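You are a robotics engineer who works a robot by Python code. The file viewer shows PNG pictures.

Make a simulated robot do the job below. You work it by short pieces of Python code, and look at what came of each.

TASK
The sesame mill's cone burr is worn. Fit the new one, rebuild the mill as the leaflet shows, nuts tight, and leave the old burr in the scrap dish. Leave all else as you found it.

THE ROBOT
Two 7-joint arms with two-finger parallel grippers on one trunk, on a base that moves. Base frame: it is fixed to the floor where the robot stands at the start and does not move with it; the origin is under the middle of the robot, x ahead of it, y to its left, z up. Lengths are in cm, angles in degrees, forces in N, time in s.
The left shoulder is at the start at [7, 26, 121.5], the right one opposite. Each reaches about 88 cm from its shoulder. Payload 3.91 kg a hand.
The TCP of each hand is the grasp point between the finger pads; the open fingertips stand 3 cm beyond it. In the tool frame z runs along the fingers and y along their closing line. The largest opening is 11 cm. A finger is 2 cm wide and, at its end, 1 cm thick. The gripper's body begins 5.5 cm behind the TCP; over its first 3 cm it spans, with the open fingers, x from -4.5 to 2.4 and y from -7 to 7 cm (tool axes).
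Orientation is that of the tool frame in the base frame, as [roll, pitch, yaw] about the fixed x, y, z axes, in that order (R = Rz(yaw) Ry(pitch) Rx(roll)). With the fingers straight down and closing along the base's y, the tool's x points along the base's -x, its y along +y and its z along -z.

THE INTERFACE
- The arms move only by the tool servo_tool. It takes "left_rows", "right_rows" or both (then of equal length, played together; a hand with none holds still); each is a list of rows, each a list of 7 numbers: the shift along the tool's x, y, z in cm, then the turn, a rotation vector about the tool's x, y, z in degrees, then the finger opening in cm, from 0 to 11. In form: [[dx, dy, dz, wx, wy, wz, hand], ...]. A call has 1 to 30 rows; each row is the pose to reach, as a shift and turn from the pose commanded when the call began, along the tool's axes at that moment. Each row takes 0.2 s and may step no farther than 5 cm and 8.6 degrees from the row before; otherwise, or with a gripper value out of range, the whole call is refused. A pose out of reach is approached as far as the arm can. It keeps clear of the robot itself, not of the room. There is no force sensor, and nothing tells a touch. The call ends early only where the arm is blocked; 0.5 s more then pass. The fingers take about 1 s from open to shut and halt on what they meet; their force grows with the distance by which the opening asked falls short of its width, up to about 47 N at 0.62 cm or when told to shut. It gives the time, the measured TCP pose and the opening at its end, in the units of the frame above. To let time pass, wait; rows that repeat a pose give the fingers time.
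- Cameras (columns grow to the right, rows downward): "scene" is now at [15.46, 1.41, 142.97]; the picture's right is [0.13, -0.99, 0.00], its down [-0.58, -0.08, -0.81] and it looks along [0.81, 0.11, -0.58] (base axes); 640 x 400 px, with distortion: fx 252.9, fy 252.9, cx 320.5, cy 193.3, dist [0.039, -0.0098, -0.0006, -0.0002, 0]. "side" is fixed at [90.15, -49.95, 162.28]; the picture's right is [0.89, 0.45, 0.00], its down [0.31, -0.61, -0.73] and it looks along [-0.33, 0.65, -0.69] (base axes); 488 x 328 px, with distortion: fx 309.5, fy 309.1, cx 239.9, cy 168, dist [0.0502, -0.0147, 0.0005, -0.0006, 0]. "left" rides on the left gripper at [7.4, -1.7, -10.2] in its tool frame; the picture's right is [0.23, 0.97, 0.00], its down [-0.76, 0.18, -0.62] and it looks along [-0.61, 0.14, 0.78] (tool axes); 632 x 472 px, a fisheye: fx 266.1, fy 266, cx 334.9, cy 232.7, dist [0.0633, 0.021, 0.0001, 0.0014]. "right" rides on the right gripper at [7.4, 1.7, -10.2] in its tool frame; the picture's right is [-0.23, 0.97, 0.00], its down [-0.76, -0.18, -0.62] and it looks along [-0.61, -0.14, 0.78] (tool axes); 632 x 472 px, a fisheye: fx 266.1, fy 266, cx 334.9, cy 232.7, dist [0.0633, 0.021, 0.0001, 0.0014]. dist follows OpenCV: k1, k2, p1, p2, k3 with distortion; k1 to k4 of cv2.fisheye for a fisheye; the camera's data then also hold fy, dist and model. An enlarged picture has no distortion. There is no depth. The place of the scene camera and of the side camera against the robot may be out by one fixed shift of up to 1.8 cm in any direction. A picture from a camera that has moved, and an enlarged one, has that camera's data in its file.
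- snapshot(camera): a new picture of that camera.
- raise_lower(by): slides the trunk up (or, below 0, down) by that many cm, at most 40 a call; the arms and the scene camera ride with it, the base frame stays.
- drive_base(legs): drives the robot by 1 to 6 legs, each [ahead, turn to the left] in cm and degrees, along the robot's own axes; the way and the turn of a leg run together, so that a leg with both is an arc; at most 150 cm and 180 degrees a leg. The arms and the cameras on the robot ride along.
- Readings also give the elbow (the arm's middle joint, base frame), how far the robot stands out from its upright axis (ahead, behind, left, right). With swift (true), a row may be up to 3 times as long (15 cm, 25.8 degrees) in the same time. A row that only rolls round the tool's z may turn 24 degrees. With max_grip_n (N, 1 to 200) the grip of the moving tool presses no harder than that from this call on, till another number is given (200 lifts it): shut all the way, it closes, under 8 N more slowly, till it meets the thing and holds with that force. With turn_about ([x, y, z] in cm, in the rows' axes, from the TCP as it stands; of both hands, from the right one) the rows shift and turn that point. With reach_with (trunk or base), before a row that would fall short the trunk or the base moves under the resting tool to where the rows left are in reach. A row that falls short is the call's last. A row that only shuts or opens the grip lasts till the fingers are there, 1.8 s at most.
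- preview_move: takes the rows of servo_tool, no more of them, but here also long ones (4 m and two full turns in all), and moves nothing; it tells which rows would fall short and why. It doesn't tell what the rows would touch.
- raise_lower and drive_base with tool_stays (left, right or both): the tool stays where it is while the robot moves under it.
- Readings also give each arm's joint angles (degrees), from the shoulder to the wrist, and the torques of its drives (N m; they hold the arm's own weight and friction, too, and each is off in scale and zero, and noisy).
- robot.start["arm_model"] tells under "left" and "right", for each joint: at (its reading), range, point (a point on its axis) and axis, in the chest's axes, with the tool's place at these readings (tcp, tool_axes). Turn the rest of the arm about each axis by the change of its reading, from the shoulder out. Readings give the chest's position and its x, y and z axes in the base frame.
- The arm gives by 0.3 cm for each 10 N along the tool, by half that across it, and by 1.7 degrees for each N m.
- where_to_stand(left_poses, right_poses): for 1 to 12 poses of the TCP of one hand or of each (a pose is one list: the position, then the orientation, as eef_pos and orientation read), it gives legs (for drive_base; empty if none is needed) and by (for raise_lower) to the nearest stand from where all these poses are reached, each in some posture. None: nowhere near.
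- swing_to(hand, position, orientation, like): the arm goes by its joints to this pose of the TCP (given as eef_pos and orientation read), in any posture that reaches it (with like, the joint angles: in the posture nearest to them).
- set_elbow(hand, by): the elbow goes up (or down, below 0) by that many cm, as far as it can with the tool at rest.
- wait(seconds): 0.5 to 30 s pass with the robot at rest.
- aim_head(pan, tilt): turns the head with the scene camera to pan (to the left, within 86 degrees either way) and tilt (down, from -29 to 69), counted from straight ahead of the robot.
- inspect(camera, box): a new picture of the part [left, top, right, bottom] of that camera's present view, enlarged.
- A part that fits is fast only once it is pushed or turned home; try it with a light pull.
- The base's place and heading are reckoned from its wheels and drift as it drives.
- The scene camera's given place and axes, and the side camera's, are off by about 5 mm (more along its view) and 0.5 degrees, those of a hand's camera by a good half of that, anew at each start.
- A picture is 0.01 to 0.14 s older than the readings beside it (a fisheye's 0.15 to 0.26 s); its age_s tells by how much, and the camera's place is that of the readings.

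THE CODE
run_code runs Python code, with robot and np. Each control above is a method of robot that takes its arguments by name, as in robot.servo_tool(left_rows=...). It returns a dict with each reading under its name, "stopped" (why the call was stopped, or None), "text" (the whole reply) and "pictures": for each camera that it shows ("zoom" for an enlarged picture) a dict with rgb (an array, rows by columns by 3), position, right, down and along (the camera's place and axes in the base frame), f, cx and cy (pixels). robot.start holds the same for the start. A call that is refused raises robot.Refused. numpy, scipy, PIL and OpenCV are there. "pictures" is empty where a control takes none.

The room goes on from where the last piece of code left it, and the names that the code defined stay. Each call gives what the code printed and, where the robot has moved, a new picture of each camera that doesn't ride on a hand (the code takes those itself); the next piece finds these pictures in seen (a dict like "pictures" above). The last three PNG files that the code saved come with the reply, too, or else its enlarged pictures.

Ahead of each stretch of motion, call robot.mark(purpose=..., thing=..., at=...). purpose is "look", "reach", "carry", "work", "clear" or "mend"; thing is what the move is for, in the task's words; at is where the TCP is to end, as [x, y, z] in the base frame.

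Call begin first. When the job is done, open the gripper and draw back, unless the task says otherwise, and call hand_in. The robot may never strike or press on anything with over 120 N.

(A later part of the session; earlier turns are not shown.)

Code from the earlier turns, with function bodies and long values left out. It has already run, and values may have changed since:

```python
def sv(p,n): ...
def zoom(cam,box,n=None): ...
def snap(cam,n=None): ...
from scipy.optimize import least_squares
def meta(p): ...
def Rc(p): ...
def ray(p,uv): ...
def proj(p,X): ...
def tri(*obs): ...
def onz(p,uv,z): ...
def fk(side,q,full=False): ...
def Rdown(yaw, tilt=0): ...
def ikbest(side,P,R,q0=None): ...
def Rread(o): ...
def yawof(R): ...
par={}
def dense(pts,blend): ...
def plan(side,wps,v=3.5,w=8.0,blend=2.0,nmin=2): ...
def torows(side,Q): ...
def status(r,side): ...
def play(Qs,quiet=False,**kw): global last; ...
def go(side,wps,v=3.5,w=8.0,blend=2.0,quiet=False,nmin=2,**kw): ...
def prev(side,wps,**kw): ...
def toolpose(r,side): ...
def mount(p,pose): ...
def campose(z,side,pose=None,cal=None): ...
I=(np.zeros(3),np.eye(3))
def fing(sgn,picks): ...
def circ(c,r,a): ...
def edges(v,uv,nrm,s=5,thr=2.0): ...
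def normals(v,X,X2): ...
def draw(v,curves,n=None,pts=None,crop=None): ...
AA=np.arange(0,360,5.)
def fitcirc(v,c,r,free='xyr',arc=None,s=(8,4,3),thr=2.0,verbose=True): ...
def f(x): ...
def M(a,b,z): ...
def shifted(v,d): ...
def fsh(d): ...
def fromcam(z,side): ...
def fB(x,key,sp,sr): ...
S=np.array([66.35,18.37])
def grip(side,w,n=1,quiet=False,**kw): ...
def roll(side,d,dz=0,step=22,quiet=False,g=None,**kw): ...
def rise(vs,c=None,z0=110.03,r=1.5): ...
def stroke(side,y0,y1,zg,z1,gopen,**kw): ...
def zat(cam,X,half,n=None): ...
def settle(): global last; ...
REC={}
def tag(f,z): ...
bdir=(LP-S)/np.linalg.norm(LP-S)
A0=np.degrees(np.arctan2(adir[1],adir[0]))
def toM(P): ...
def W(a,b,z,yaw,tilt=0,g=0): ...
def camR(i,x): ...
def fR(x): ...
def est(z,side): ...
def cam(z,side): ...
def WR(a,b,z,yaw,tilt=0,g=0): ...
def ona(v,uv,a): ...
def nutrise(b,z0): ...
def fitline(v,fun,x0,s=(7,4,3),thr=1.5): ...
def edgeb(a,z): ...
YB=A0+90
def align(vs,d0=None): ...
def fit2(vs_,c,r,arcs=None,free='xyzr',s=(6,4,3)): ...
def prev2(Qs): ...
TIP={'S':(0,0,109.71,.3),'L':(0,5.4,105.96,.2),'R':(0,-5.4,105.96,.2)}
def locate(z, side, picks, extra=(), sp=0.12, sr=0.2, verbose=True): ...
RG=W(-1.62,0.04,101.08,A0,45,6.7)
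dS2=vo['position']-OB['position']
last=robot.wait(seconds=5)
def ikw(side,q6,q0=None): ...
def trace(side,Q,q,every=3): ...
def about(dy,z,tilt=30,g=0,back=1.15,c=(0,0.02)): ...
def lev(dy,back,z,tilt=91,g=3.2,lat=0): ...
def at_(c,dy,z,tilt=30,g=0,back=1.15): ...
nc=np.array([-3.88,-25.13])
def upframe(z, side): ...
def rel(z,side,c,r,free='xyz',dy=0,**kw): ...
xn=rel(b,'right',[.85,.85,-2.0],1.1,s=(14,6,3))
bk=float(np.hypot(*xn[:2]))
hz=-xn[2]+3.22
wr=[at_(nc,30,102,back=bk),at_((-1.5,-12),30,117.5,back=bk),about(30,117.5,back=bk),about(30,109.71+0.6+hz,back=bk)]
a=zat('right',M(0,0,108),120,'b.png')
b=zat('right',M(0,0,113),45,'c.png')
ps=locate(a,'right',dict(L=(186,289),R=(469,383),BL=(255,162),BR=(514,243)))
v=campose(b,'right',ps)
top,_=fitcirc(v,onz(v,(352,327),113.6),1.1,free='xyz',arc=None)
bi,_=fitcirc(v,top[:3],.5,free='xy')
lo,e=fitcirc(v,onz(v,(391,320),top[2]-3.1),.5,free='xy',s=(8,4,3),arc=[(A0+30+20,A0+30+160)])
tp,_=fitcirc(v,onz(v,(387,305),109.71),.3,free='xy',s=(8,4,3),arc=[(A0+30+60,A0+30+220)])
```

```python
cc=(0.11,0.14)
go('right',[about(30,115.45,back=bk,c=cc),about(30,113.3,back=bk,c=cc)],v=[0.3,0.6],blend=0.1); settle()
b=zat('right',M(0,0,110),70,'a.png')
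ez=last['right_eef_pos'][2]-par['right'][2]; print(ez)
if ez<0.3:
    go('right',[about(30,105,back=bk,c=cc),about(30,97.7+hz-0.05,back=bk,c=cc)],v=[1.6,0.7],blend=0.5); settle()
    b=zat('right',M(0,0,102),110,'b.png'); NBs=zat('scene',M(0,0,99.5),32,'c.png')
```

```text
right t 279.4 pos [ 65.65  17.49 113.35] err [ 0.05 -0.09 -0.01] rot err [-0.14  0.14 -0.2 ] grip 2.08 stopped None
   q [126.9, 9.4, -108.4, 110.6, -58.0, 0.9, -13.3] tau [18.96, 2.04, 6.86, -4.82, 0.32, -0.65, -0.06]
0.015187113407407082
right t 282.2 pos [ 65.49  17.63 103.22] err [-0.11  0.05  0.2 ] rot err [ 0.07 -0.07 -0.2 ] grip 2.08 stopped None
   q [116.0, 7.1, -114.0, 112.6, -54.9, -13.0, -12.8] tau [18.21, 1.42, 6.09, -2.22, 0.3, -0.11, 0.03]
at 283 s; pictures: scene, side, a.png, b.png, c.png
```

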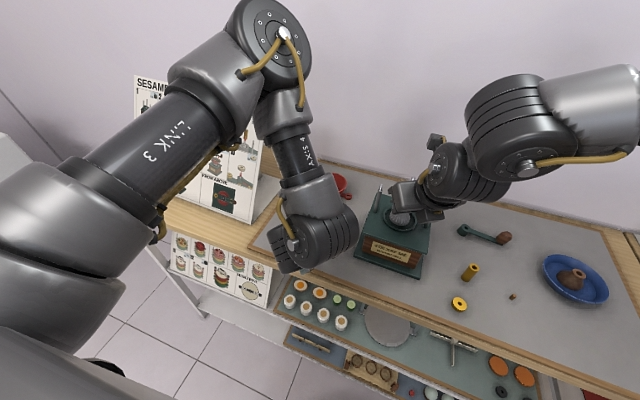

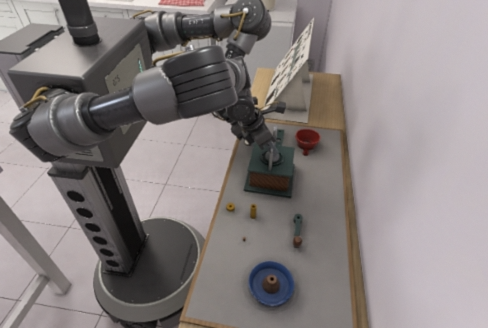

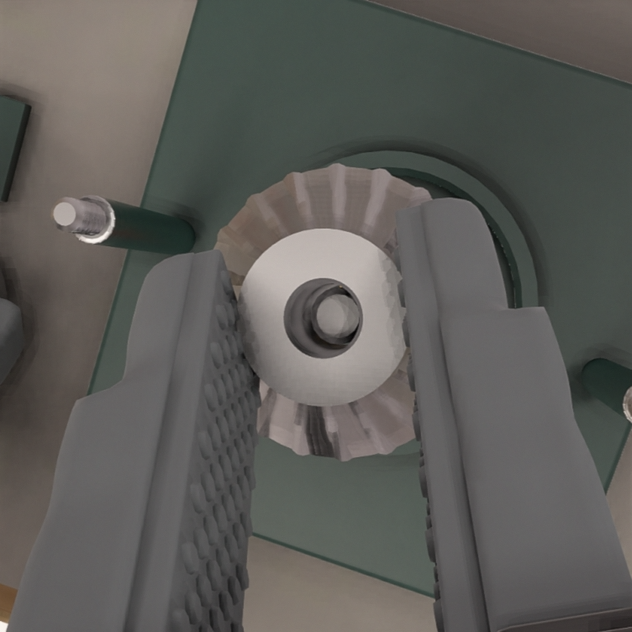

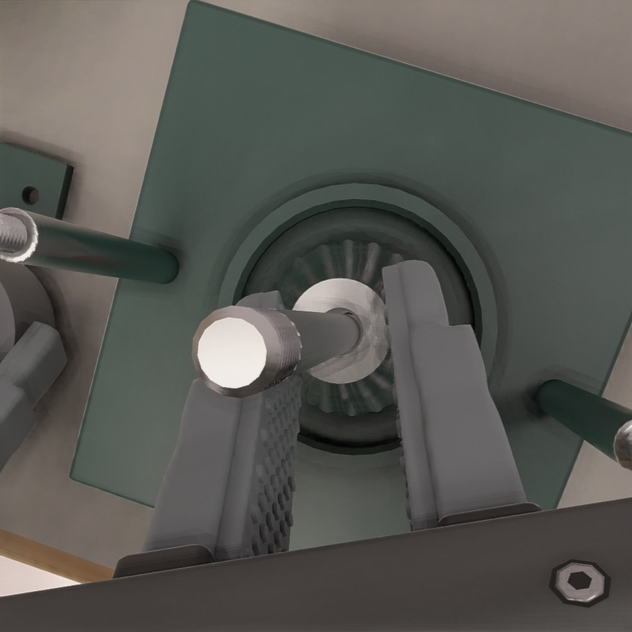

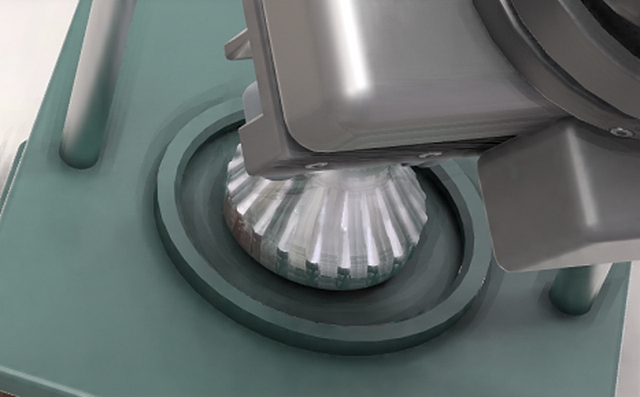

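```python
robot.mark(purpose='clear',thing='new burr',at=list(M(-4,-2.2,112)))
grip('right',3.5,quiet=True)
SLc=(-2.93,-16.55)
QRr=plan('right',[about(30,112.5,g=3.5,back=5.5),WR(-4,-13,111,A0+10,10,3.3),WR(SLc[0]-.05,SLc[1],104,A0,0,3.2),WR(SLc[0]-.05,SLc[1],98,A0,0,3.2)],v=[2.4,3.5,3,2],blend=2.5)
QL=plan('left',[W(-6,15.6,103,A0,45),W(-3,14,116.5,A0,45),W(-1.62,0.04,117,A0,45),W(-1.62,0.04,111,A0,45)],v=[2.2,3,3.2,2],blend=2); print(len(QL),len(QRr))
for i in range(0,len(QL),2): print(i,toM(QL[i][:3]),toM(QRr[min(i,len(QRr)-1)][:3]),QRr[min(i,len(QRr)-1)][3:])
assert prev2({'left':QL,'right':QRr})
robot.mark(purpose='carry',thing='ring burr',at=list(RG[:3]))
play({'left':QL,'right':QRr}); settle()
a=zat('left',M(0,0,106),120,'a.png'); b=zat('right',M(*SLc,92),70,'b.png'); zat('side',M(0,0,101),30,'c.png');
```

```text
18 15
0 [-6.36 15.24 93.82] [ -1.34  -0.8  104.03] [45.  30.   3.5]
2 [-6.2 15.4 98. ] [ -2.96  -1.76 108.07] [45.  30.   3.5]
4 [ -6.    15.54 102.17] [ -4.48  -3.3  111.9 ] [43.82 28.82  3.49]
6 [ -5.    15.07 107.5 ] [ -4.32  -8.8  111.69] [33.37 18.37  3.38]
8 [ -3.77  14.41 113.03] [ -3.8  -13.71 109.67] [23.17  8.18  3.28]
10 [ -2.71  11.11 116.6 ] [ -3.11 -16.17 104.72] [16.35  1.36  3.21]
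12 [ -2.12   5.06 116.82] [ -2.98 -16.65 100.85] [15.   0.   3.2]
14 [ -1.63   0.13 115.74] [ -2.98 -16.65  98.06] [15.   0.   3.2]
16 [ -1.62   0.04 111.95] [ -2.98 -16.65  98.06] [15.   0.   3.2]
every row is in reach
left t 287.4 pos [ 64.86  17.86 111.04] err [ 0.08 -0.12  0.04] rot err [ 0.03 -0.1  -0.06] grip 5.99 stopped None
   q [130.7, -7.5, -115.6, 115.9, -67.4, -15.6, 29.5] tau [18.92, 6.01, 7.69, -5.3, -1.1, -0.86, 0.2]
right t 287.4 pos [67.95  1.43 98.05] err [ 0.12 -0.09 -0.01] rot err [ 0.15 -0.17  0.1 ] grip 3.24 stopped None
   q [112.9, 20.8, -120.4, 108.5, -62.6, 13.5, -2.1] tau [20.44, -0.86, 6.76, -2.32, -0.05, 0.09, -0.05]
at 288 s; pictures: scene, side, a.png, b.png, c.png
```

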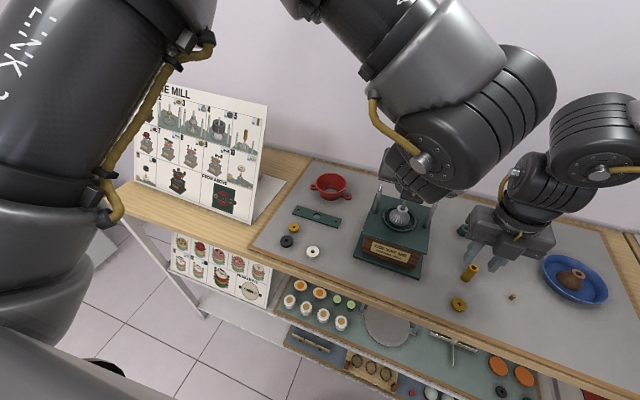

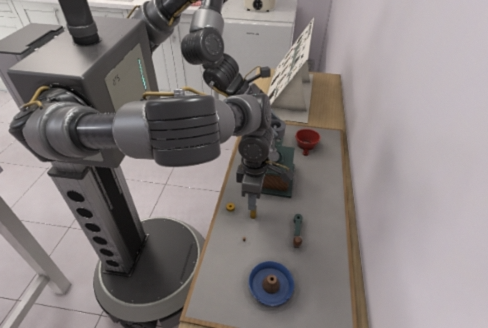

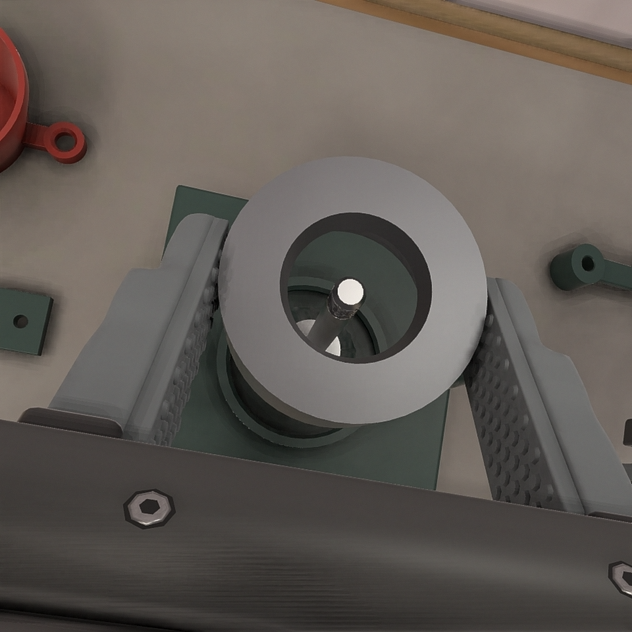

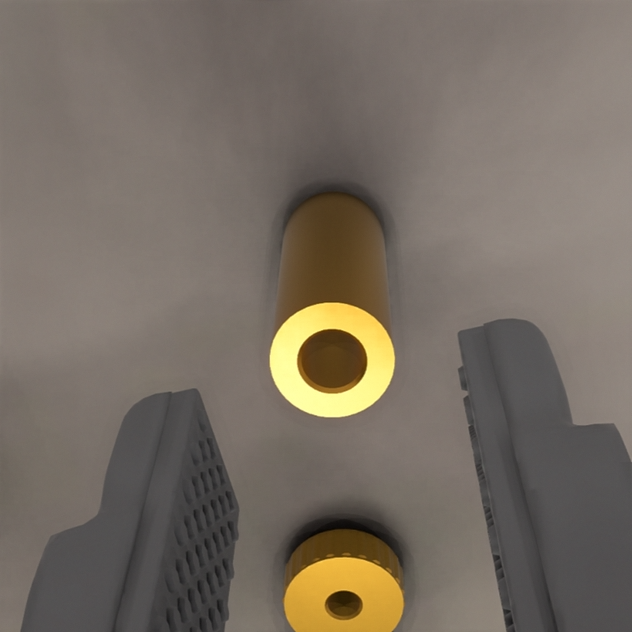

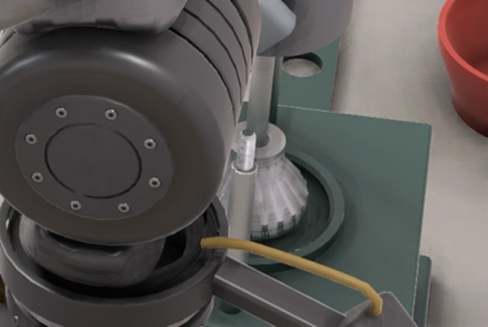

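```python
for z in (REC['ring']['held'],REC['ring']['lifted'],a): print('ring rel',rel(z,'left',[1.55,.4,-.7],3.0,s=(10,5,3)))
v=cam(b,'right'); s1,_=fitcirc(v,onz(v,(332,360),93.48),.9,free='xy'); print(toM(s1)); s2,_=fitcirc(v,s1[:3],.9,free='xyz'); print(toM(s2))
sc_=toM(s1)
play({'left':plan('left',[W(-1.62,0.04,101.9,A0,45)],v=1.8),'right':plan('right',[WR(sc_[0],sc_[1],94.1,A0,0,3.0)],v=1.0)}); settle()
a=zat('left',M(0,0,101),120,'a.png'); b=zat('right',M(*SLc,93),70,'b.png')
print(fitcirc(campose(b,'right',I),[0,0,0.6],.9,free='xyz',s=(14,6,3))[0])
```

```text
ring rel [ 1.58  0.44 -0.66  3.  ]
ring rel [ 1.58  0.44 -0.67  3.  ]
ring rel [ 1.59  0.44 -0.67  3.  ]
circ [67.94  1.75 93.48  0.9 ] n 72 good 72 of 72 med 0.68
[ -2.81 -16.45  93.48]
circ [67.86  1.75 93.31  0.9 ] n 72 good 72 of 72 med 0.02
[ -2.89 -16.44  93.31]
left t 289.7 pos [ 64.85  17.96 101.86] err [ 0.07 -0.02 -0.04] rot err [ 0.09 -0.08  0.01] grip 5.99 stopped None
   q [120.1, -12.9, -123.2, 115.3, -67.1, -26.8, 35.0] tau [19.09, 6.09, 7.05, -3.59, -1.14, -0.81, 0.02]
right t 289.7 pos [67.87  1.63 94.21] err [-0.1  -0.03  0.05] rot err [ 0.12 -0.07  0.1 ] grip 3.04 stopped None
   q [108.9, 19.6, -122.8, 107.0, -59.9, 9.6, -2.5] tau [21.0, -0.41, 6.58, -2.01, -0.06, 0.06, -0.09]
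circ [-0.02  0.08  0.88  0.9 ] n 72 good 72 of 72 med 0.08
[-0.02  0.08  0.88  0.9 ]
at 290 s; pictures: scene, side, a.png, b.png
```

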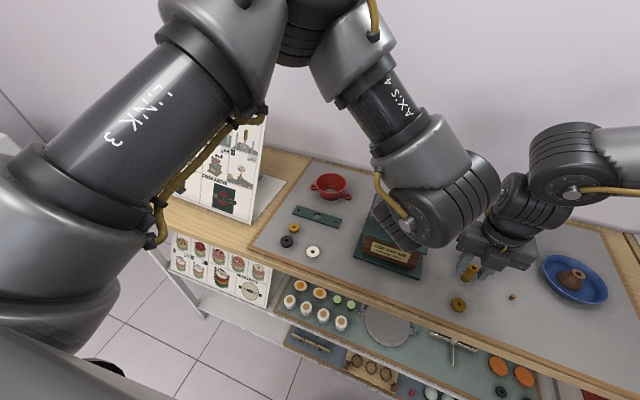

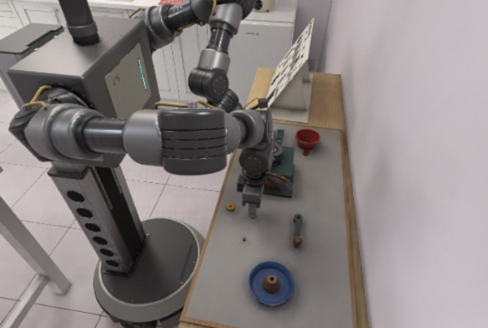

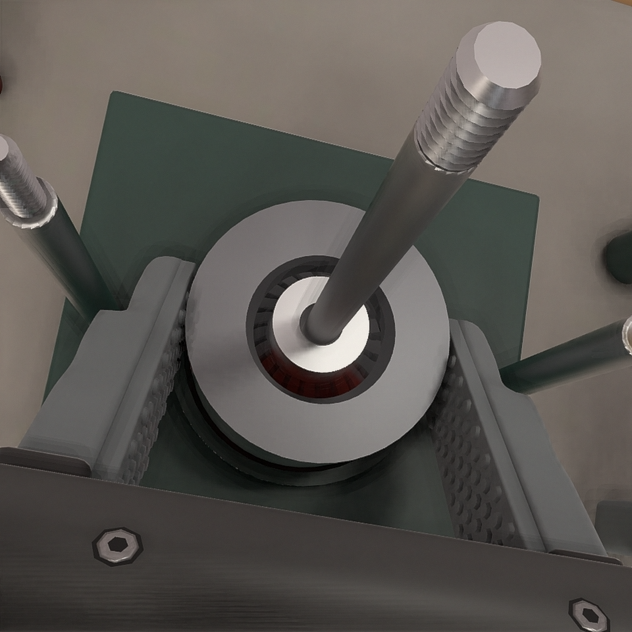

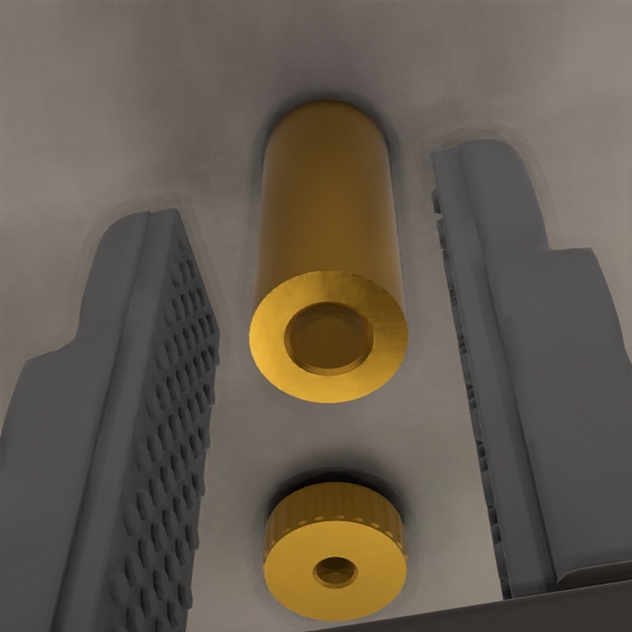

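```python
ps=locate(a,'left',dict(S=(507,54),BL=(113,91),BR=(539,197)))
v=campose(a,'left',ps); c,_=fitcirc(v,[*S,101.2],3.0,free='xyz'); rc=toM(c); print(rc)
da=np.clip(-rc[:2],-.2,.2)
go('left',[W(-1.62+da[0],0.04+da[1],101.0,A0,45)],v=0.35); settle()
a=zat('left',M(0,0,101),120,'a.png')
v=cam(a,'left'); c,_=fitcirc(v,[*S,100.4],3.0,free='xyz'); print(toM(c)); print('ring rel',rel(a,'left',[1.55,.4,-.7],3.0,s=(10,5,3)))
robot.mark(purpose='reach',thing='sleeve',at=list(par['right'][:3]))
grip('right',0,max_grip_n=35)
```

```text
hand off (a,b,z) [-0.15 -0.03 -0.07] rot [ 0.11  0.01 -0.04] res [ 0.   0.1  0.  -0.4 -0.3  0.5]
circ [ 66.22  18.36 101.16   3.  ] n 67 good 67 of 72 med 0.22
[ -0.12   0.02 101.16]
left t 291.3 pos [ 64.86  17.95 101.07] err [-0.04 -0.05  0.07] rot err [ 0.15 -0.27  0.01] grip 5.99 stopped None
   q [117.4, -12.1, -121.6, 114.4, -70.0, -28.3, 34.4] tau [17.56, 4.64, 7.53, -3.82, -0.94, -0.62, 0.22]
circ [ 66.49  18.44 100.34   3.  ] n 67 good 67 of 72 med 0.04
[  0.15   0.03 100.34]
ring rel [ 1.59  0.44 -0.66  3.  ]
right t 293.8 pos [67.9   1.66 94.21] err [-0.07 -0.    0.05] rot err [ 0.12 -0.07  0.1 ] grip 1.69 stopped None
   q [108.9, 19.5, -122.8, 106.7, -60.0, 9.9, -2.7] tau [20.11, -1.51, 6.78, -2.11, 0.03, 0.0, -0.11]
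at 294 s; pictures: scene, side, a.png
```

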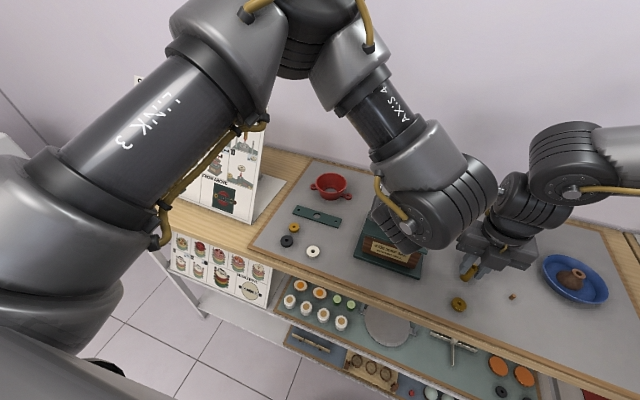

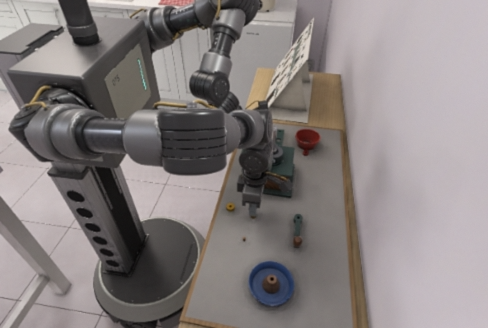

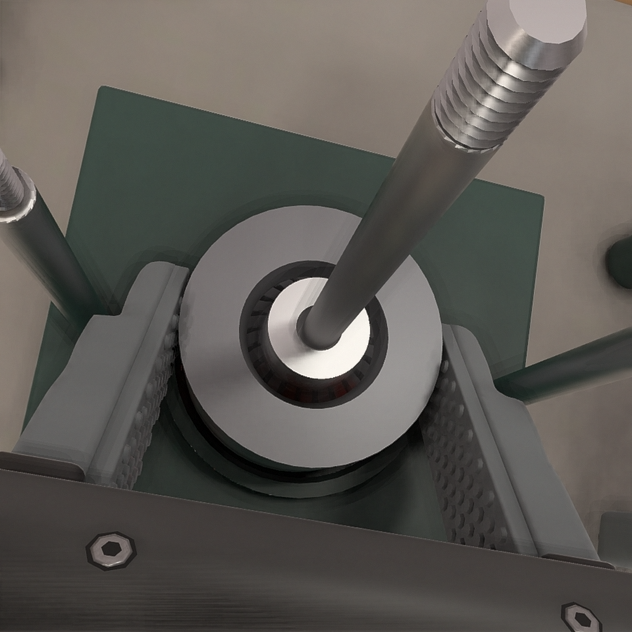

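```python
robot.mark(purpose='clear',thing='ring burr',at=list(M(-7,0,106.5)))
grip('left',6.7,quiet=True)
QL=plan('left',[W(-7.2,0.04,106.7,A0,45,6.7),W(-7,12,110.5,40,32,7.5),W(6,20,107,90,6,10),W(10,20,104,YB,0,10.3),W(10,20,99.5,YB,0,10.3)],v=[2.2,3.5,3.5,3,2],w=8.3,blend=2)
QRr=plan('right',[WR(-2.85,-16.45,104,A0),WR(-2.5,-15,117,A0),WR(0,0,118,A0),WR(0,0,115.96,A0)],v=[1.7,2.5,3,1],blend=2); print(len(QL),len(QRr))
for i in range(0,max(len(QL),len(QRr)),2): print(i,toM(QL[min(i,len(QL)-1)][:3]),QL[min(i,len(QL)-1)][3:],toM(QRr[min(i,len(QRr)-1)][:3]))
assert prev2({'left':QL,'right':QRr})
robot.mark(purpose='carry',thing='sleeve',at=list(M(0,0,106.6)))
play({'left':QL,'right':QRr}); settle()
a=zat('right',M(0,0,107),120,'a.png'); b=zat('right',M(0,0,112.5),55,'b.png'); SS=zat('scene',M(0,0,106),55,'c.png')
```

```text
19 19
0 [ -2.27   0.02 101.77] [15.16 45.    6.7 ] [ -2.81 -16.55  95.  ]
2 [ -5.34   0.03 104.84] [15.16 45.    6.7 ] [ -2.82 -16.55  98.35]
4 [ -7.14   3.43 107.78] [22.21 41.31  6.93] [ -2.84 -16.55 101.7 ]
6 [ -7.03  10.03 109.87] [35.91 34.14  7.37] [ -2.8  -16.38 105.58]
8 [ -4.28  13.67 109.77] [50.45 26.57  8.02] [ -2.67 -15.83 110.47]
10 [ -0.5   16.   108.75] [65.01 18.99  8.75] [ -2.54 -15.28 115.36]
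12 [  3.29  18.33 107.73] [79.57 11.42  9.48] [ -1.75 -10.63 117.36]
14 [  7.15  19.98 106.12] [94.35  4.29 10.08] [ -0.78  -4.81 117.75]
16 [  9.98  20.   102.47] [105.07   0.03  10.3 ] [ -0.02  -0.22 117.48]
18 [10.  20.  99.5] [105.16   0.    10.3 ] [  0.    -0.1  116.02]
every row is in reach
left t 298.7 pos [70.84 40.31 99.64] err [0.07 0.02 0.14] rot err [0.04 0.22 0.04] grip 10.26 stopped None
   q [107.8, 10.0, -125.8, 63.6, -68.1, 29.9, 51.3] tau [24.96, 0.74, 7.07, -4.52, 0.08, -0.09, 0.19]
right t 298.7 pos [ 66.3   18.27 116.11] err [-0.08 -0.01  0.09] rot err [ 0.12 -0.07  0.1 ] grip 1.69 stopped None
   q [129.6, -5.5, -118.2, 76.6, -68.1, 45.6, -6.4] tau [19.62, 4.91, 4.42, -5.73, 0.0, 0.02, -0.05]
at 299 s; pictures: scene, side, a.png, b.png, c.png
```

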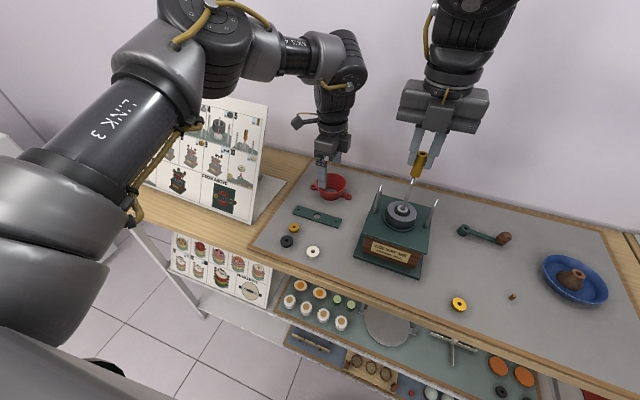

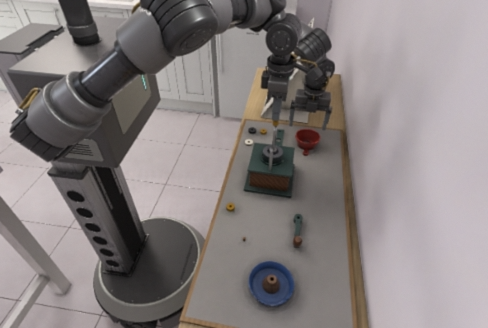

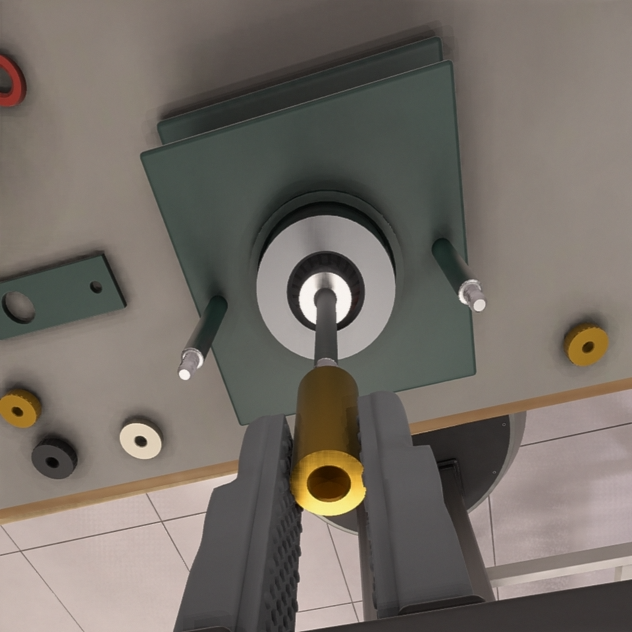

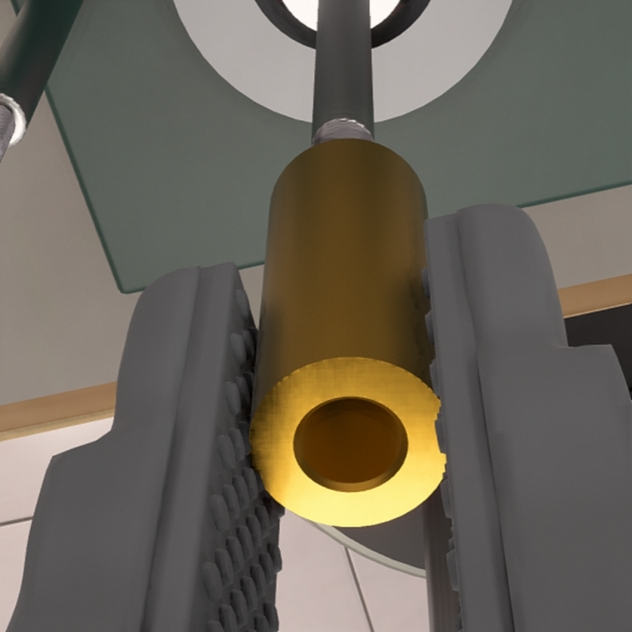

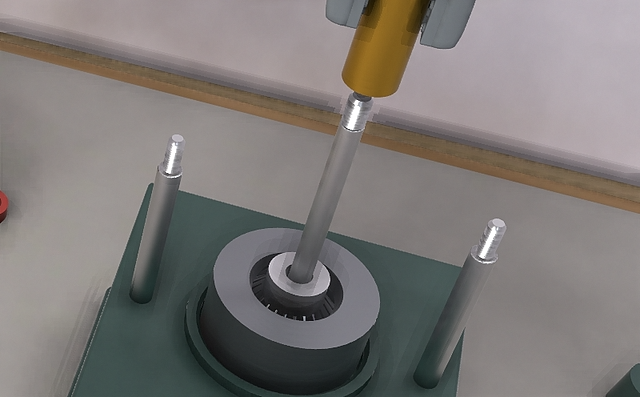

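```python
ps=locate(a,'right',dict(L=(184,374),R=(480,305),BL=(141,153),BR=(452,61),FL=(242,425),FR=(475,375)))
va=campose(a,'right',ps); vb=campose(b,'right',ps)
def align2(vs,use=('L','R')):
    v=shifted(vs,dS2); ds=[]
    for n in use:
        X=M(*TIP[n][:3]); t,_=fitcirc(v,X,TIP[n][3],free='xy',s=(6,4,3),verbose=False); ds.append(X[:2]-t[:2])
    print('scene shifts',np.round(ds,2).tolist()); return shifted(v,np.r_[np.mean(ds,0),0])
vs=align2(SS)
top,_=fitcirc(vb,onz(vb,(350,442),115.1),.9,free='xyz'); print('top',toM(top))
def arcfit(views,c,r,free='xyz',half=75,s=(8,4,3)):
    x=np.r_[c,r].astype(float); idx=['xyzr'.index(k) for k in free]
    for ss in s:
        Es=[]
        for v in views:
            az=np.degrees(np.arctan2(*(v['position'][:2]-x[:2])[::-1])); an=np.arange(az-half,az+half,3.)
            uv,nr=normals(v,circ(x[:3],x[3],an),circ(x[:3],x[3],an+.5)); e,ok=edges(v,uv,nr,ss); Es.append((an[ok],e[ok],nr[ok]))
        def f(y):
            xx=x.copy(); xx[idx]=y
            return np.concatenate([((proj(v,circ(xx[:3],xx[3],an))-e)*nr).sum(1) for v,(an,e,nr) in zip(views,Es)])
        so=least_squares(f,x[idx],loss='cauchy',f_scale=max(.6,ss/5)); x[idx]=so.x
    print('arc',toM(x).round(3),[len(e[0]) for e in Es],np.median(np.abs(so.fun)).round(2)); return x
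bt=arcfit([vb,vs],[*top[:2],top[2]-4.78],.9)
bt2=arcfit([vb],[*top[:2],top[2]-4.78],.9,free='xy')
rt=fit2([vs,va],[*S,100.4],3.0); bu=fit2([vs,va],[*S,101],1.1)
draw(vs,[circ(c[:3],c[3],AA) for c in (bt,rt,bu)],'a.png');
```

```text
hand off (a,b,z) [ 0.01 -0.03  0.02] rot [ 0.06 -0.14 -0.07] res [ 0.8 -0.1 -0.1  0.5 -0.9 -0.3  0.3 -0.4 -1.4  0.  -0.1 -0.3]
scene shifts [[-0.0, -0.06], [0.03, -0.04]]
circ [ 66.37  18.36 115.11   0.9 ] n 66 good 59 of 72 med 0.23
top [  0.01  -0.02 115.11]
arc [  0.03  -0.02 110.45] [50, 46] 0.26
arc [ -0.02  -0.01 110.33] [50] 0.22
fit [  0.09   0.04 100.39] 3.002 [69, 70] 0.26
fit [  0.03   0.07 101.09] 1.106 [64, 65] 0.14
at 299 s; pictures: a.png
```

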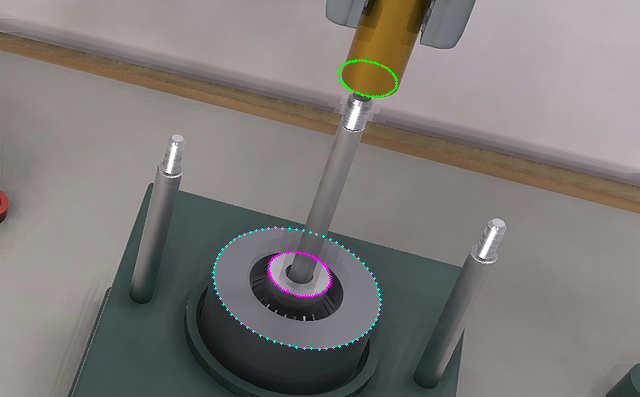

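```python
h=zat('left',M(10,21,92.7),130,'a.png'); v=cam(h,'left')
hc,_=fitcirc(v,M(10,20,92.7),4.1,free='xy',s=(14,6,3)); print(toM(hc)); hc2,_=fitcirc(v,hc[:3],4.1,free='xyz'); print(toM(hc2))
ea,_=fitcirc(v,M(10,25.4,89.5),1.1,free='xy',s=(14,6,3),arc=[(-10,220)]); print('ear',toM(ea))
hm=toM(hc)
go('right',[WR(0,0.02,113.6,A0)],v=0.6,quiet=True)
ez=last['right_eef_pos'][2]-par['right'][2]; print('ez',ez)
assert ez<0.3
play({'right':plan('right',[WR(0,0.02,108,A0),WR(0,0.02,106.5,A0)],v=[1.6,.7],blend=.5),'left':plan('left',[W(hm[0],hm[1],94.4,YB,0,10.3)],v=1.3)}); settle()
a=zat('left',M(10,21,92.7),130,'b.png'); SS=zat('scene',M(0,0,103),48,'c.png')
```

```text
circ [71.29 40.51 92.7   4.1 ] n 36 good 23 of 72 med 0.96
[10.56 20.08 92.7 ]
circ [71.32 40.78 93.37  4.1 ] n 60 good 50 of 72 med 0.35
[10.66 20.33 93.37]
circ [69.69 45.56 89.5   1.1 ] n 44 good 38 of 58 med 0.67
ear [10.33 25.37 89.5 ]
ez 0.035187113407417314
right t 302.3 pos [ 66.39  18.25 106.75] err [ 0.02 -0.05  0.19] rot err [ 0.12 -0.07  0.1 ] grip 1.69 stopped None
   q [119.7, -3.8, -117.5, 82.5, -64.2, 33.2, -0.6] tau [19.27, 3.62, 4.97, -3.54, 0.02, -0.2, 0.0]
left t 302.3 pos [71.48 40.39 94.45] err [ 0.19 -0.12  0.05] rot err [0.07 0.12 0.04] grip 10.26 stopped None
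   q [102.2, 9.1, -126.5, 60.3, -65.1, 27.1, 50.7] tau [25.59, -0.18, 5.86, -3.49, 0.03, 0.04, 0.27]
at 303 s; pictures: scene, side, a.png, b.png, c.png
```

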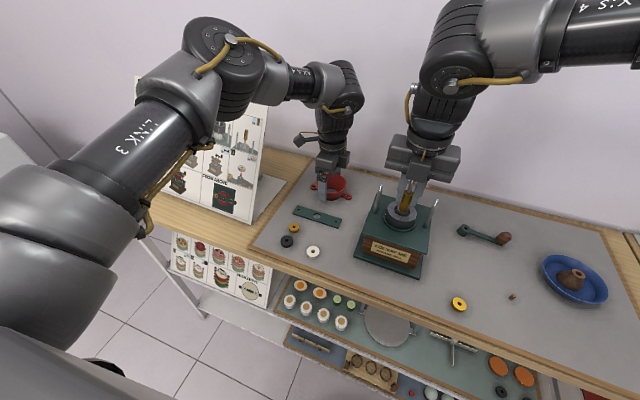

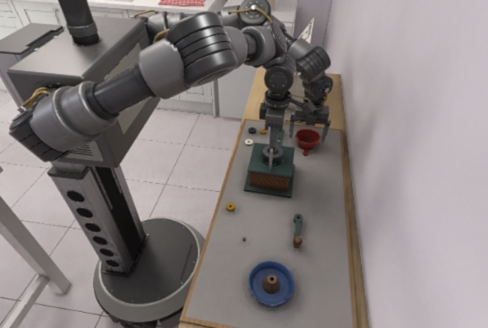

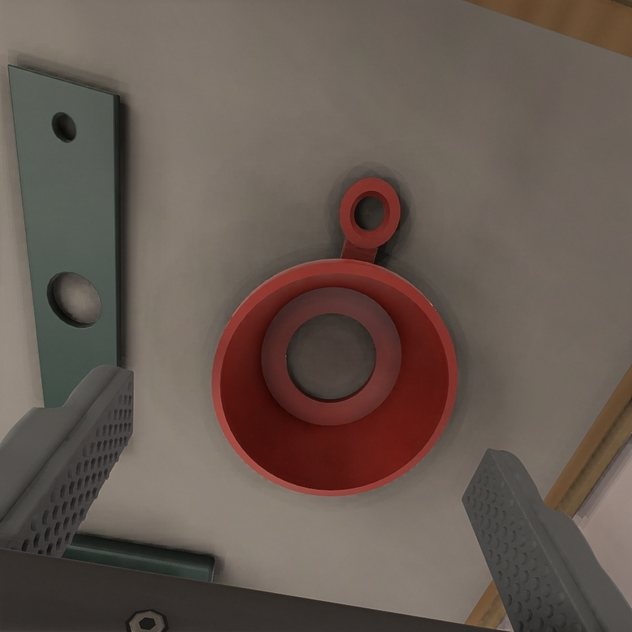

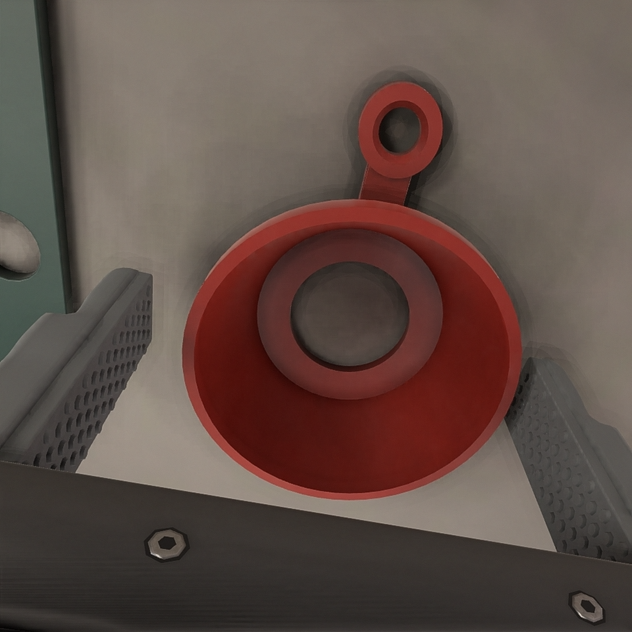

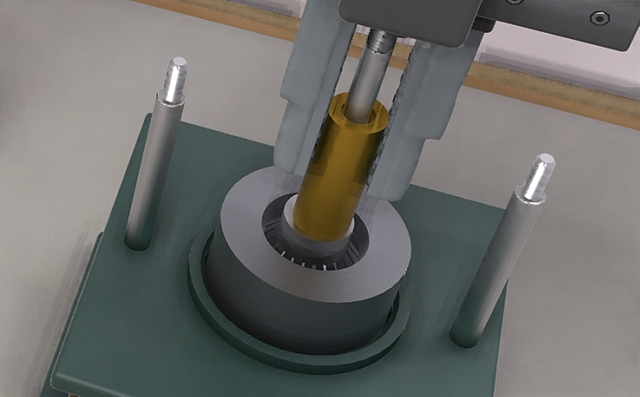

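```python
def hopfit(z,uvr,uvf,uve,zr=1.7):
    v=campose(z,'left',I)
    def c0(uv,zz): o,d=ray(v,uv); return o+d*(zz-o[2])/d[2]
    r,_=fitcirc(v,c0(uvr,zr),4.1,free='xyz',s=(16,8,4,3))
    f,_=fitcirc(v,c0(uvf,r[2]+3.5),2.96,free='xy',s=(12,6,3),verbose=False);f,_=fitcirc(v,f[:3],2.96,free='xyz',s=(4,3))
    e,_=fitcirc(v,c0(uve,r[2]+3.3),1.1,free='xy',s=(12,6,3),arc=[(-130,130)])
    print('ear dir',np.degrees(np.arctan2(e[1]-f[1],e[0]-f[0])).round(2),'dist',np.hypot(*(e[:2]-f[:2])).round(2))
    return r,f,e,v
r0=hopfit(REC['hopper']['placed'],(312,353),(309,321),(360,132))
r1=hopfit(a,(352,345),(350,314),(400,130))
draw(r1[3],[circ(c[:3],c[3],AA) for c in r1[:3]],'a.png');
```

```text
circ [ 0.77 -0.19  1.04  4.1 ] n 37 good 22 of 72 med 1.06
circ [ 0.18 -0.13  4.75  2.96] n 59 good 47 of 72 med 0.6
circ [ 5.37 -0.16  4.34  1.1 ] n 51 good 40 of 65 med 0.46
ear dir -0.35 dist 5.19
circ [0.59 0.03 1.23 4.1 ] n 40 good 27 of 72 med 0.6
circ [-0.03  0.32  4.91  2.96] n 54 good 40 of 72 med 0.52
circ [5.15 0.12 4.53 1.1 ] n 48 good 32 of 65 med 0.61
ear dir -2.15 dist 5.19
at 303 s; pictures: a.png
```

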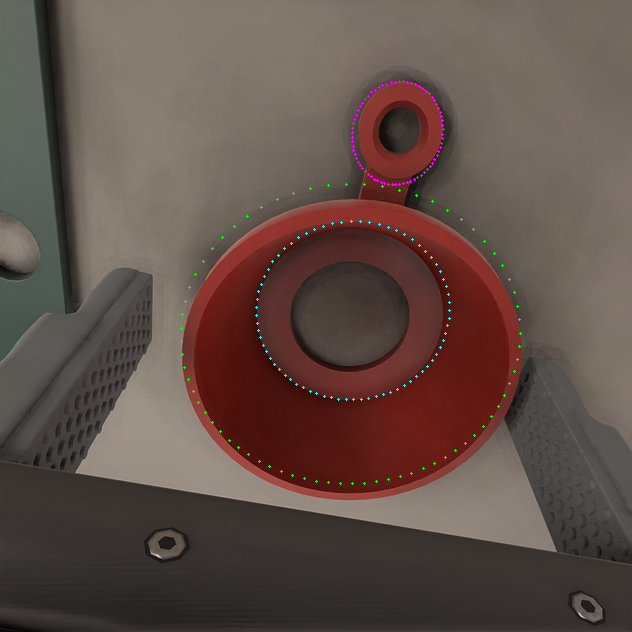

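```python
def ptsfit(v,pts,r,z,free='xyz',refine=True,arc=None):
    def onp(uv,zz): o,d=ray(v,uv); return o+d*(zz-o[2])/d[2]
    c=np.mean([onp(p,z) for p in pts],0); x=np.r_[c,r]; idx=['xyzr'.index(k) for k in free]
    def f(y):
        xx=x.copy(); xx[idx]=y; return [np.linalg.norm(onp(p,xx[2])[:2]-xx[:2])-xx[3] for p in pts]
    x[idx]=least_squares(f,x[idx]).x
    if refine: x,_=fitcirc(v,x[:3],x[3],free=free,s=(3.5,3),arc=arc)
    return x
v=campose(a,'left',I)
r_=ptsfit(v,[(360,222),(194,355),(510,355),(350,493)],4.1,1.7)
f_=ptsfit(v,[(350,262),(291,316),(409,316),(350,372)],1.8,r_[2]+3.5,free='xyr')
e_=ptsfit(v,[(402,82),(358,130),(443,130),(398,178)],1.05,r_[2]+3.3,free='xyr')
draw(v,[circ(c[:3],c[3],AA) for c in (r_,f_,e_)],'a.png')
v=campose(REC['hopper']['placed'],'left',I)
r0=ptsfit(v,[(320,225),(152,362),(470,362),(310,502)],4.1,1.7)
f0=ptsfit(v,[(309,267),(249,323),(369,323),(309,379)],1.8,r0[2]+3.5,free='xyr')
e0=ptsfit(v,[(362,83),(317,132),(403,132),(358,182)],1.05,r0[2]+3.3,free='xyr')
for r,f,e in ((r0,f0,e0),(r_,f_,e_)): print(np.degrees(np.arctan2(e[1]-f[1],e[0]-f[0])).round(2),np.hypot(*(e[:2]-f[:2])).round(2))
```

```text
circ [-0.25  0.28  1.74  4.1 ] n 72 good 72 of 72 med 0.13
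circ [-0.2   0.27  5.24  1.88] n 72 good 72 of 72 med 0.14
circ [5.17 0.23 5.04 1.06] n 72 good 72 of 72 med 0.26
circ [-0.04 -0.01  1.56  4.1 ] n 72 good 72 of 72 med 0.23
circ [ 0.01 -0.05  5.06  1.88] n 68 good 61 of 72 med 0.2
circ [ 5.39 -0.05  4.86  1.06] n 72 good 72 of 72 med 0.42
-0.05 5.38
-0.45 5.37
at 303 s; pictures: a.png
```

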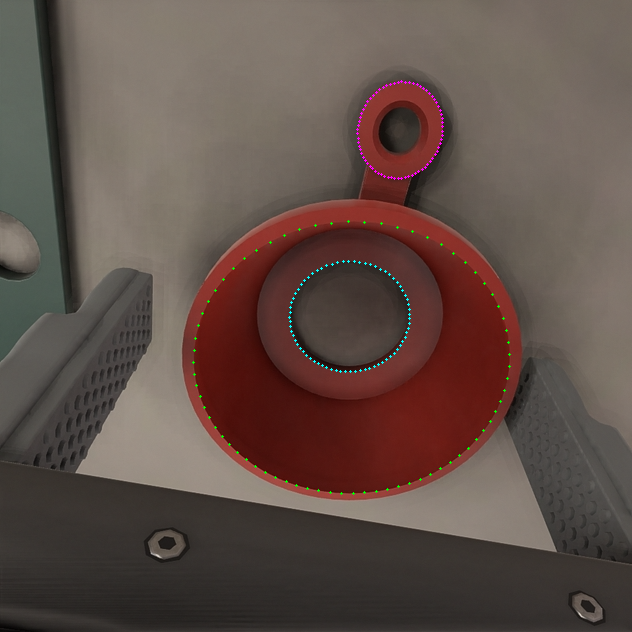

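```python
hm2=(hm[0]+0.27,hm[1]-0.23)
robot.mark(purpose='reach',thing='hopper',at=list(M(*hm2,94.35)))
q=par['right'].copy(); q[5]=3.2
play({'left':plan('left',[W(*hm2,94.33,YB,0,9.7)],nmin=2),'right':np.array([q])},quiet=True)
grip('left',0,max_grip_n=35); settle()
a=zat('left',M(*hm2,92.7)+np.r_[bdir,0],130,'a.png'); v=campose(a,'left',I)
r_,_=fitcirc(v,[-.03,0,1.65],4.1,free='xyz',s=(5,3)); f_,_=fitcirc(v,[r_[0]+.05,r_[1],r_[2]+3.5],1.88,free='xy',s=(5,3)); e_,_=fitcirc(v,[f_[0]+5.38,f_[1],r_[2]+3.3],1.06,free='xy',s=(5,3))
draw(v,[circ(c[:3],c[3],AA) for c in (r_,f_,e_)],'a.png')
robot.mark(purpose='carry',thing='hopper',at=list(M(0,0,106)))
QRr=plan('right',[WR(0,0,114.5,A0,0,3.2),WR(-7,-14,112,80,0,3.6),WR(-10,-15.2,101,165,0,3.8),WR(-10,-15.2,96,178,0,3.8)],v=[2.5,3,2.5,1.5],w=8.4,blend=2)
QL=plan('left',[W(*hm2,103,YB),W(8,18,118,YB),W(0.03,0,118.5,YB),W(0.03,0,112.6,YB)],v=[1.5,2.2,3,1.8],blend=2.5); print(len(QL),len(QRr))
for i in range(0,max(len(QL),len(QRr)),2): print(i,toM(QL[min(i,len(QL)-1)][:3]),toM(QRr[min(i,len(QRr)-1)][:3]),QRr[min(i,len(QRr)-1)][3:])
prev2({'left':QL,'right':QRr})
```

```text
left t 304.9 pos [71.72 40.33 94.35] err [ 0.11 -0.03  0.02] rot err [ 0.04  0.22 -0.06] grip 8.62 stopped None
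   q [101.9, 8.3, -126.7, 59.0, -65.1, 27.7, 50.3] tau [24.9, 0.01, 5.85, -3.66, -0.06, -0.1, 0.24]
circ [ 0.01 -0.01  1.67  4.1 ] n 72 good 72 of 72 med 0.21
circ [ 0.06 -0.02  5.17  1.88] n 72 good 72 of 72 med 0.23
circ [ 5.42 -0.06  4.97  1.06] n 72 good 72 of 72 med 0.27
23 25
0 [10.83 19.85 95.08] [  0.    -0.08 107.8 ] [15.   0.   3.2]
2 [10.83 19.85 98.06] [  0.    -0.1  112.73] [15.01  0.    3.2 ]
4 [ 10.83  19.85 101.04] [ -1.5   -3.11 114.03] [28.95  0.    3.29]
6 [ 10.52  19.65 104.55] [ -3.29  -6.69 113.39] [45.51  0.    3.39]
8 [  9.73  19.13 108.82] [ -5.08 -10.26 112.75] [62.07  0.    3.49]
10 [  8.93  18.61 113.08] [ -6.72 -13.43 111.93] [78.63  0.    3.58]
12 [  7.97  17.69 117.2 ] [ -7.54 -14.31 110.08] [95.19  0.    3.64]
14 [  5.59  12.56 118.15] [ -8.12 -14.55 107.93] [111.75   0.     3.68]
16 [  3.18   7.11 118.3 ] [ -8.71 -14.78 105.79] [128.31   0.     3.71]
18 [  0.77   1.66 118.4 ] [ -9.29 -15.02 103.65] [144.88   0.     3.75]
20 [  0.03   0.   115.28] [ -9.84 -15.23 101.23] [161.44   0.     3.79]
22 [  0.03   0.   112.6 ] [-10.   -15.3   98.28] [172.07   0.     3.8 ]
24 [  0.03   0.   112.6 ] [-10.   -15.3   96.06] [177.84   0.     3.8 ]
every row is in reach
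at 305 s; pictures: scene, side, a.png
```

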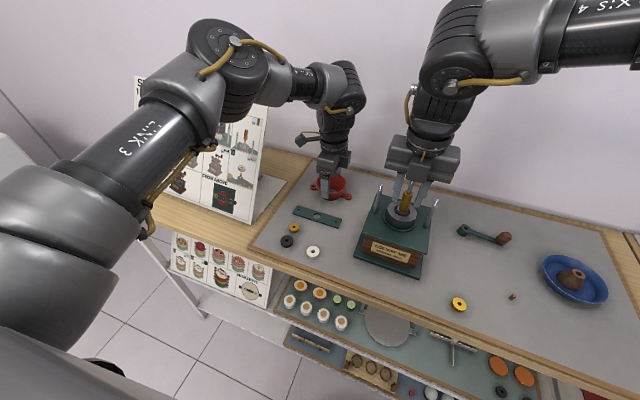

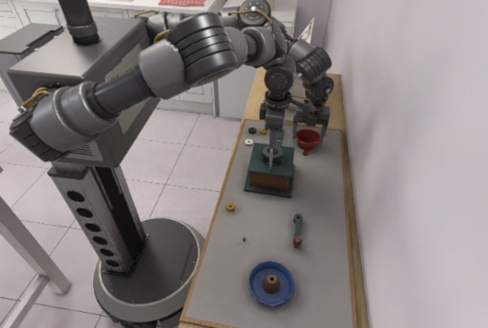

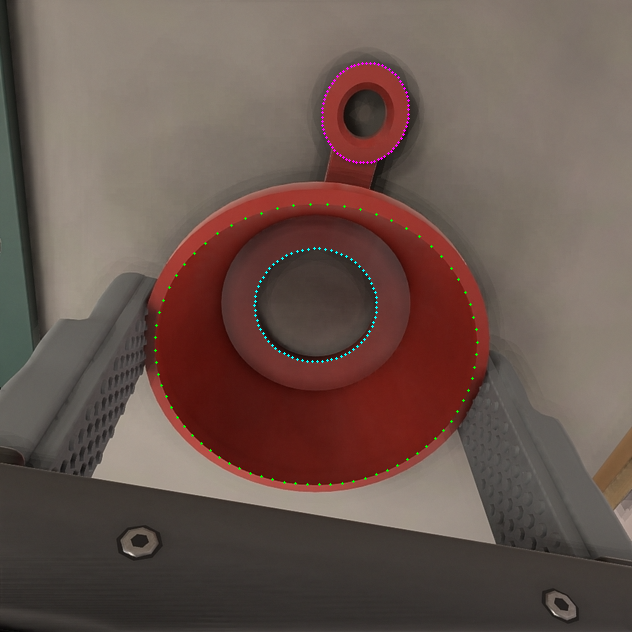

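```python
YH=YB-0.4
QL=plan('left',[W(*hm2,103,YB),W(8,18,118,YH),W(0.03,-0.03,118.5,YH),W(0.03,-0.03,112.4,YH)],v=[1.5,2.2,3,1.8],blend=2.5)
play({'left':QL,'right':QRr}); settle()
a=zat('left',M(0,1,109),130,'a.png'); SS=zat('scene',M(0,0,104),55,'b.png'); b=zat('right',M(-10,-15.2,89.5),70,'c.png')
```

```text
left t 311.1 pos [ 66.47  18.23 112.43] err [ 0.08 -0.12  0.03] rot err [-0.03  0.1  -0.16] grip 8.62 stopped None
   q [124.9, -6.2, -116.2, 77.1, -68.6, 40.4, 79.7] tau [21.53, 4.89, 6.7, -5.9, 0.01, 0.14, 0.2]
right t 311.1 pos [60.59  0.94 96.01] err [-0.11 -0.05 -0.05] rot err [ 0.2  -0.11 -0.04] grip 3.81 stopped None
   q [117.2, 16.2, -128.4, 123.4, -51.2, 6.5, -149.4] tau [18.71, -0.02, 5.79, -1.02, -0.08, 0.08, -0.02]
at 312 s; pictures: scene, side, a.png, b.png, c.png
```

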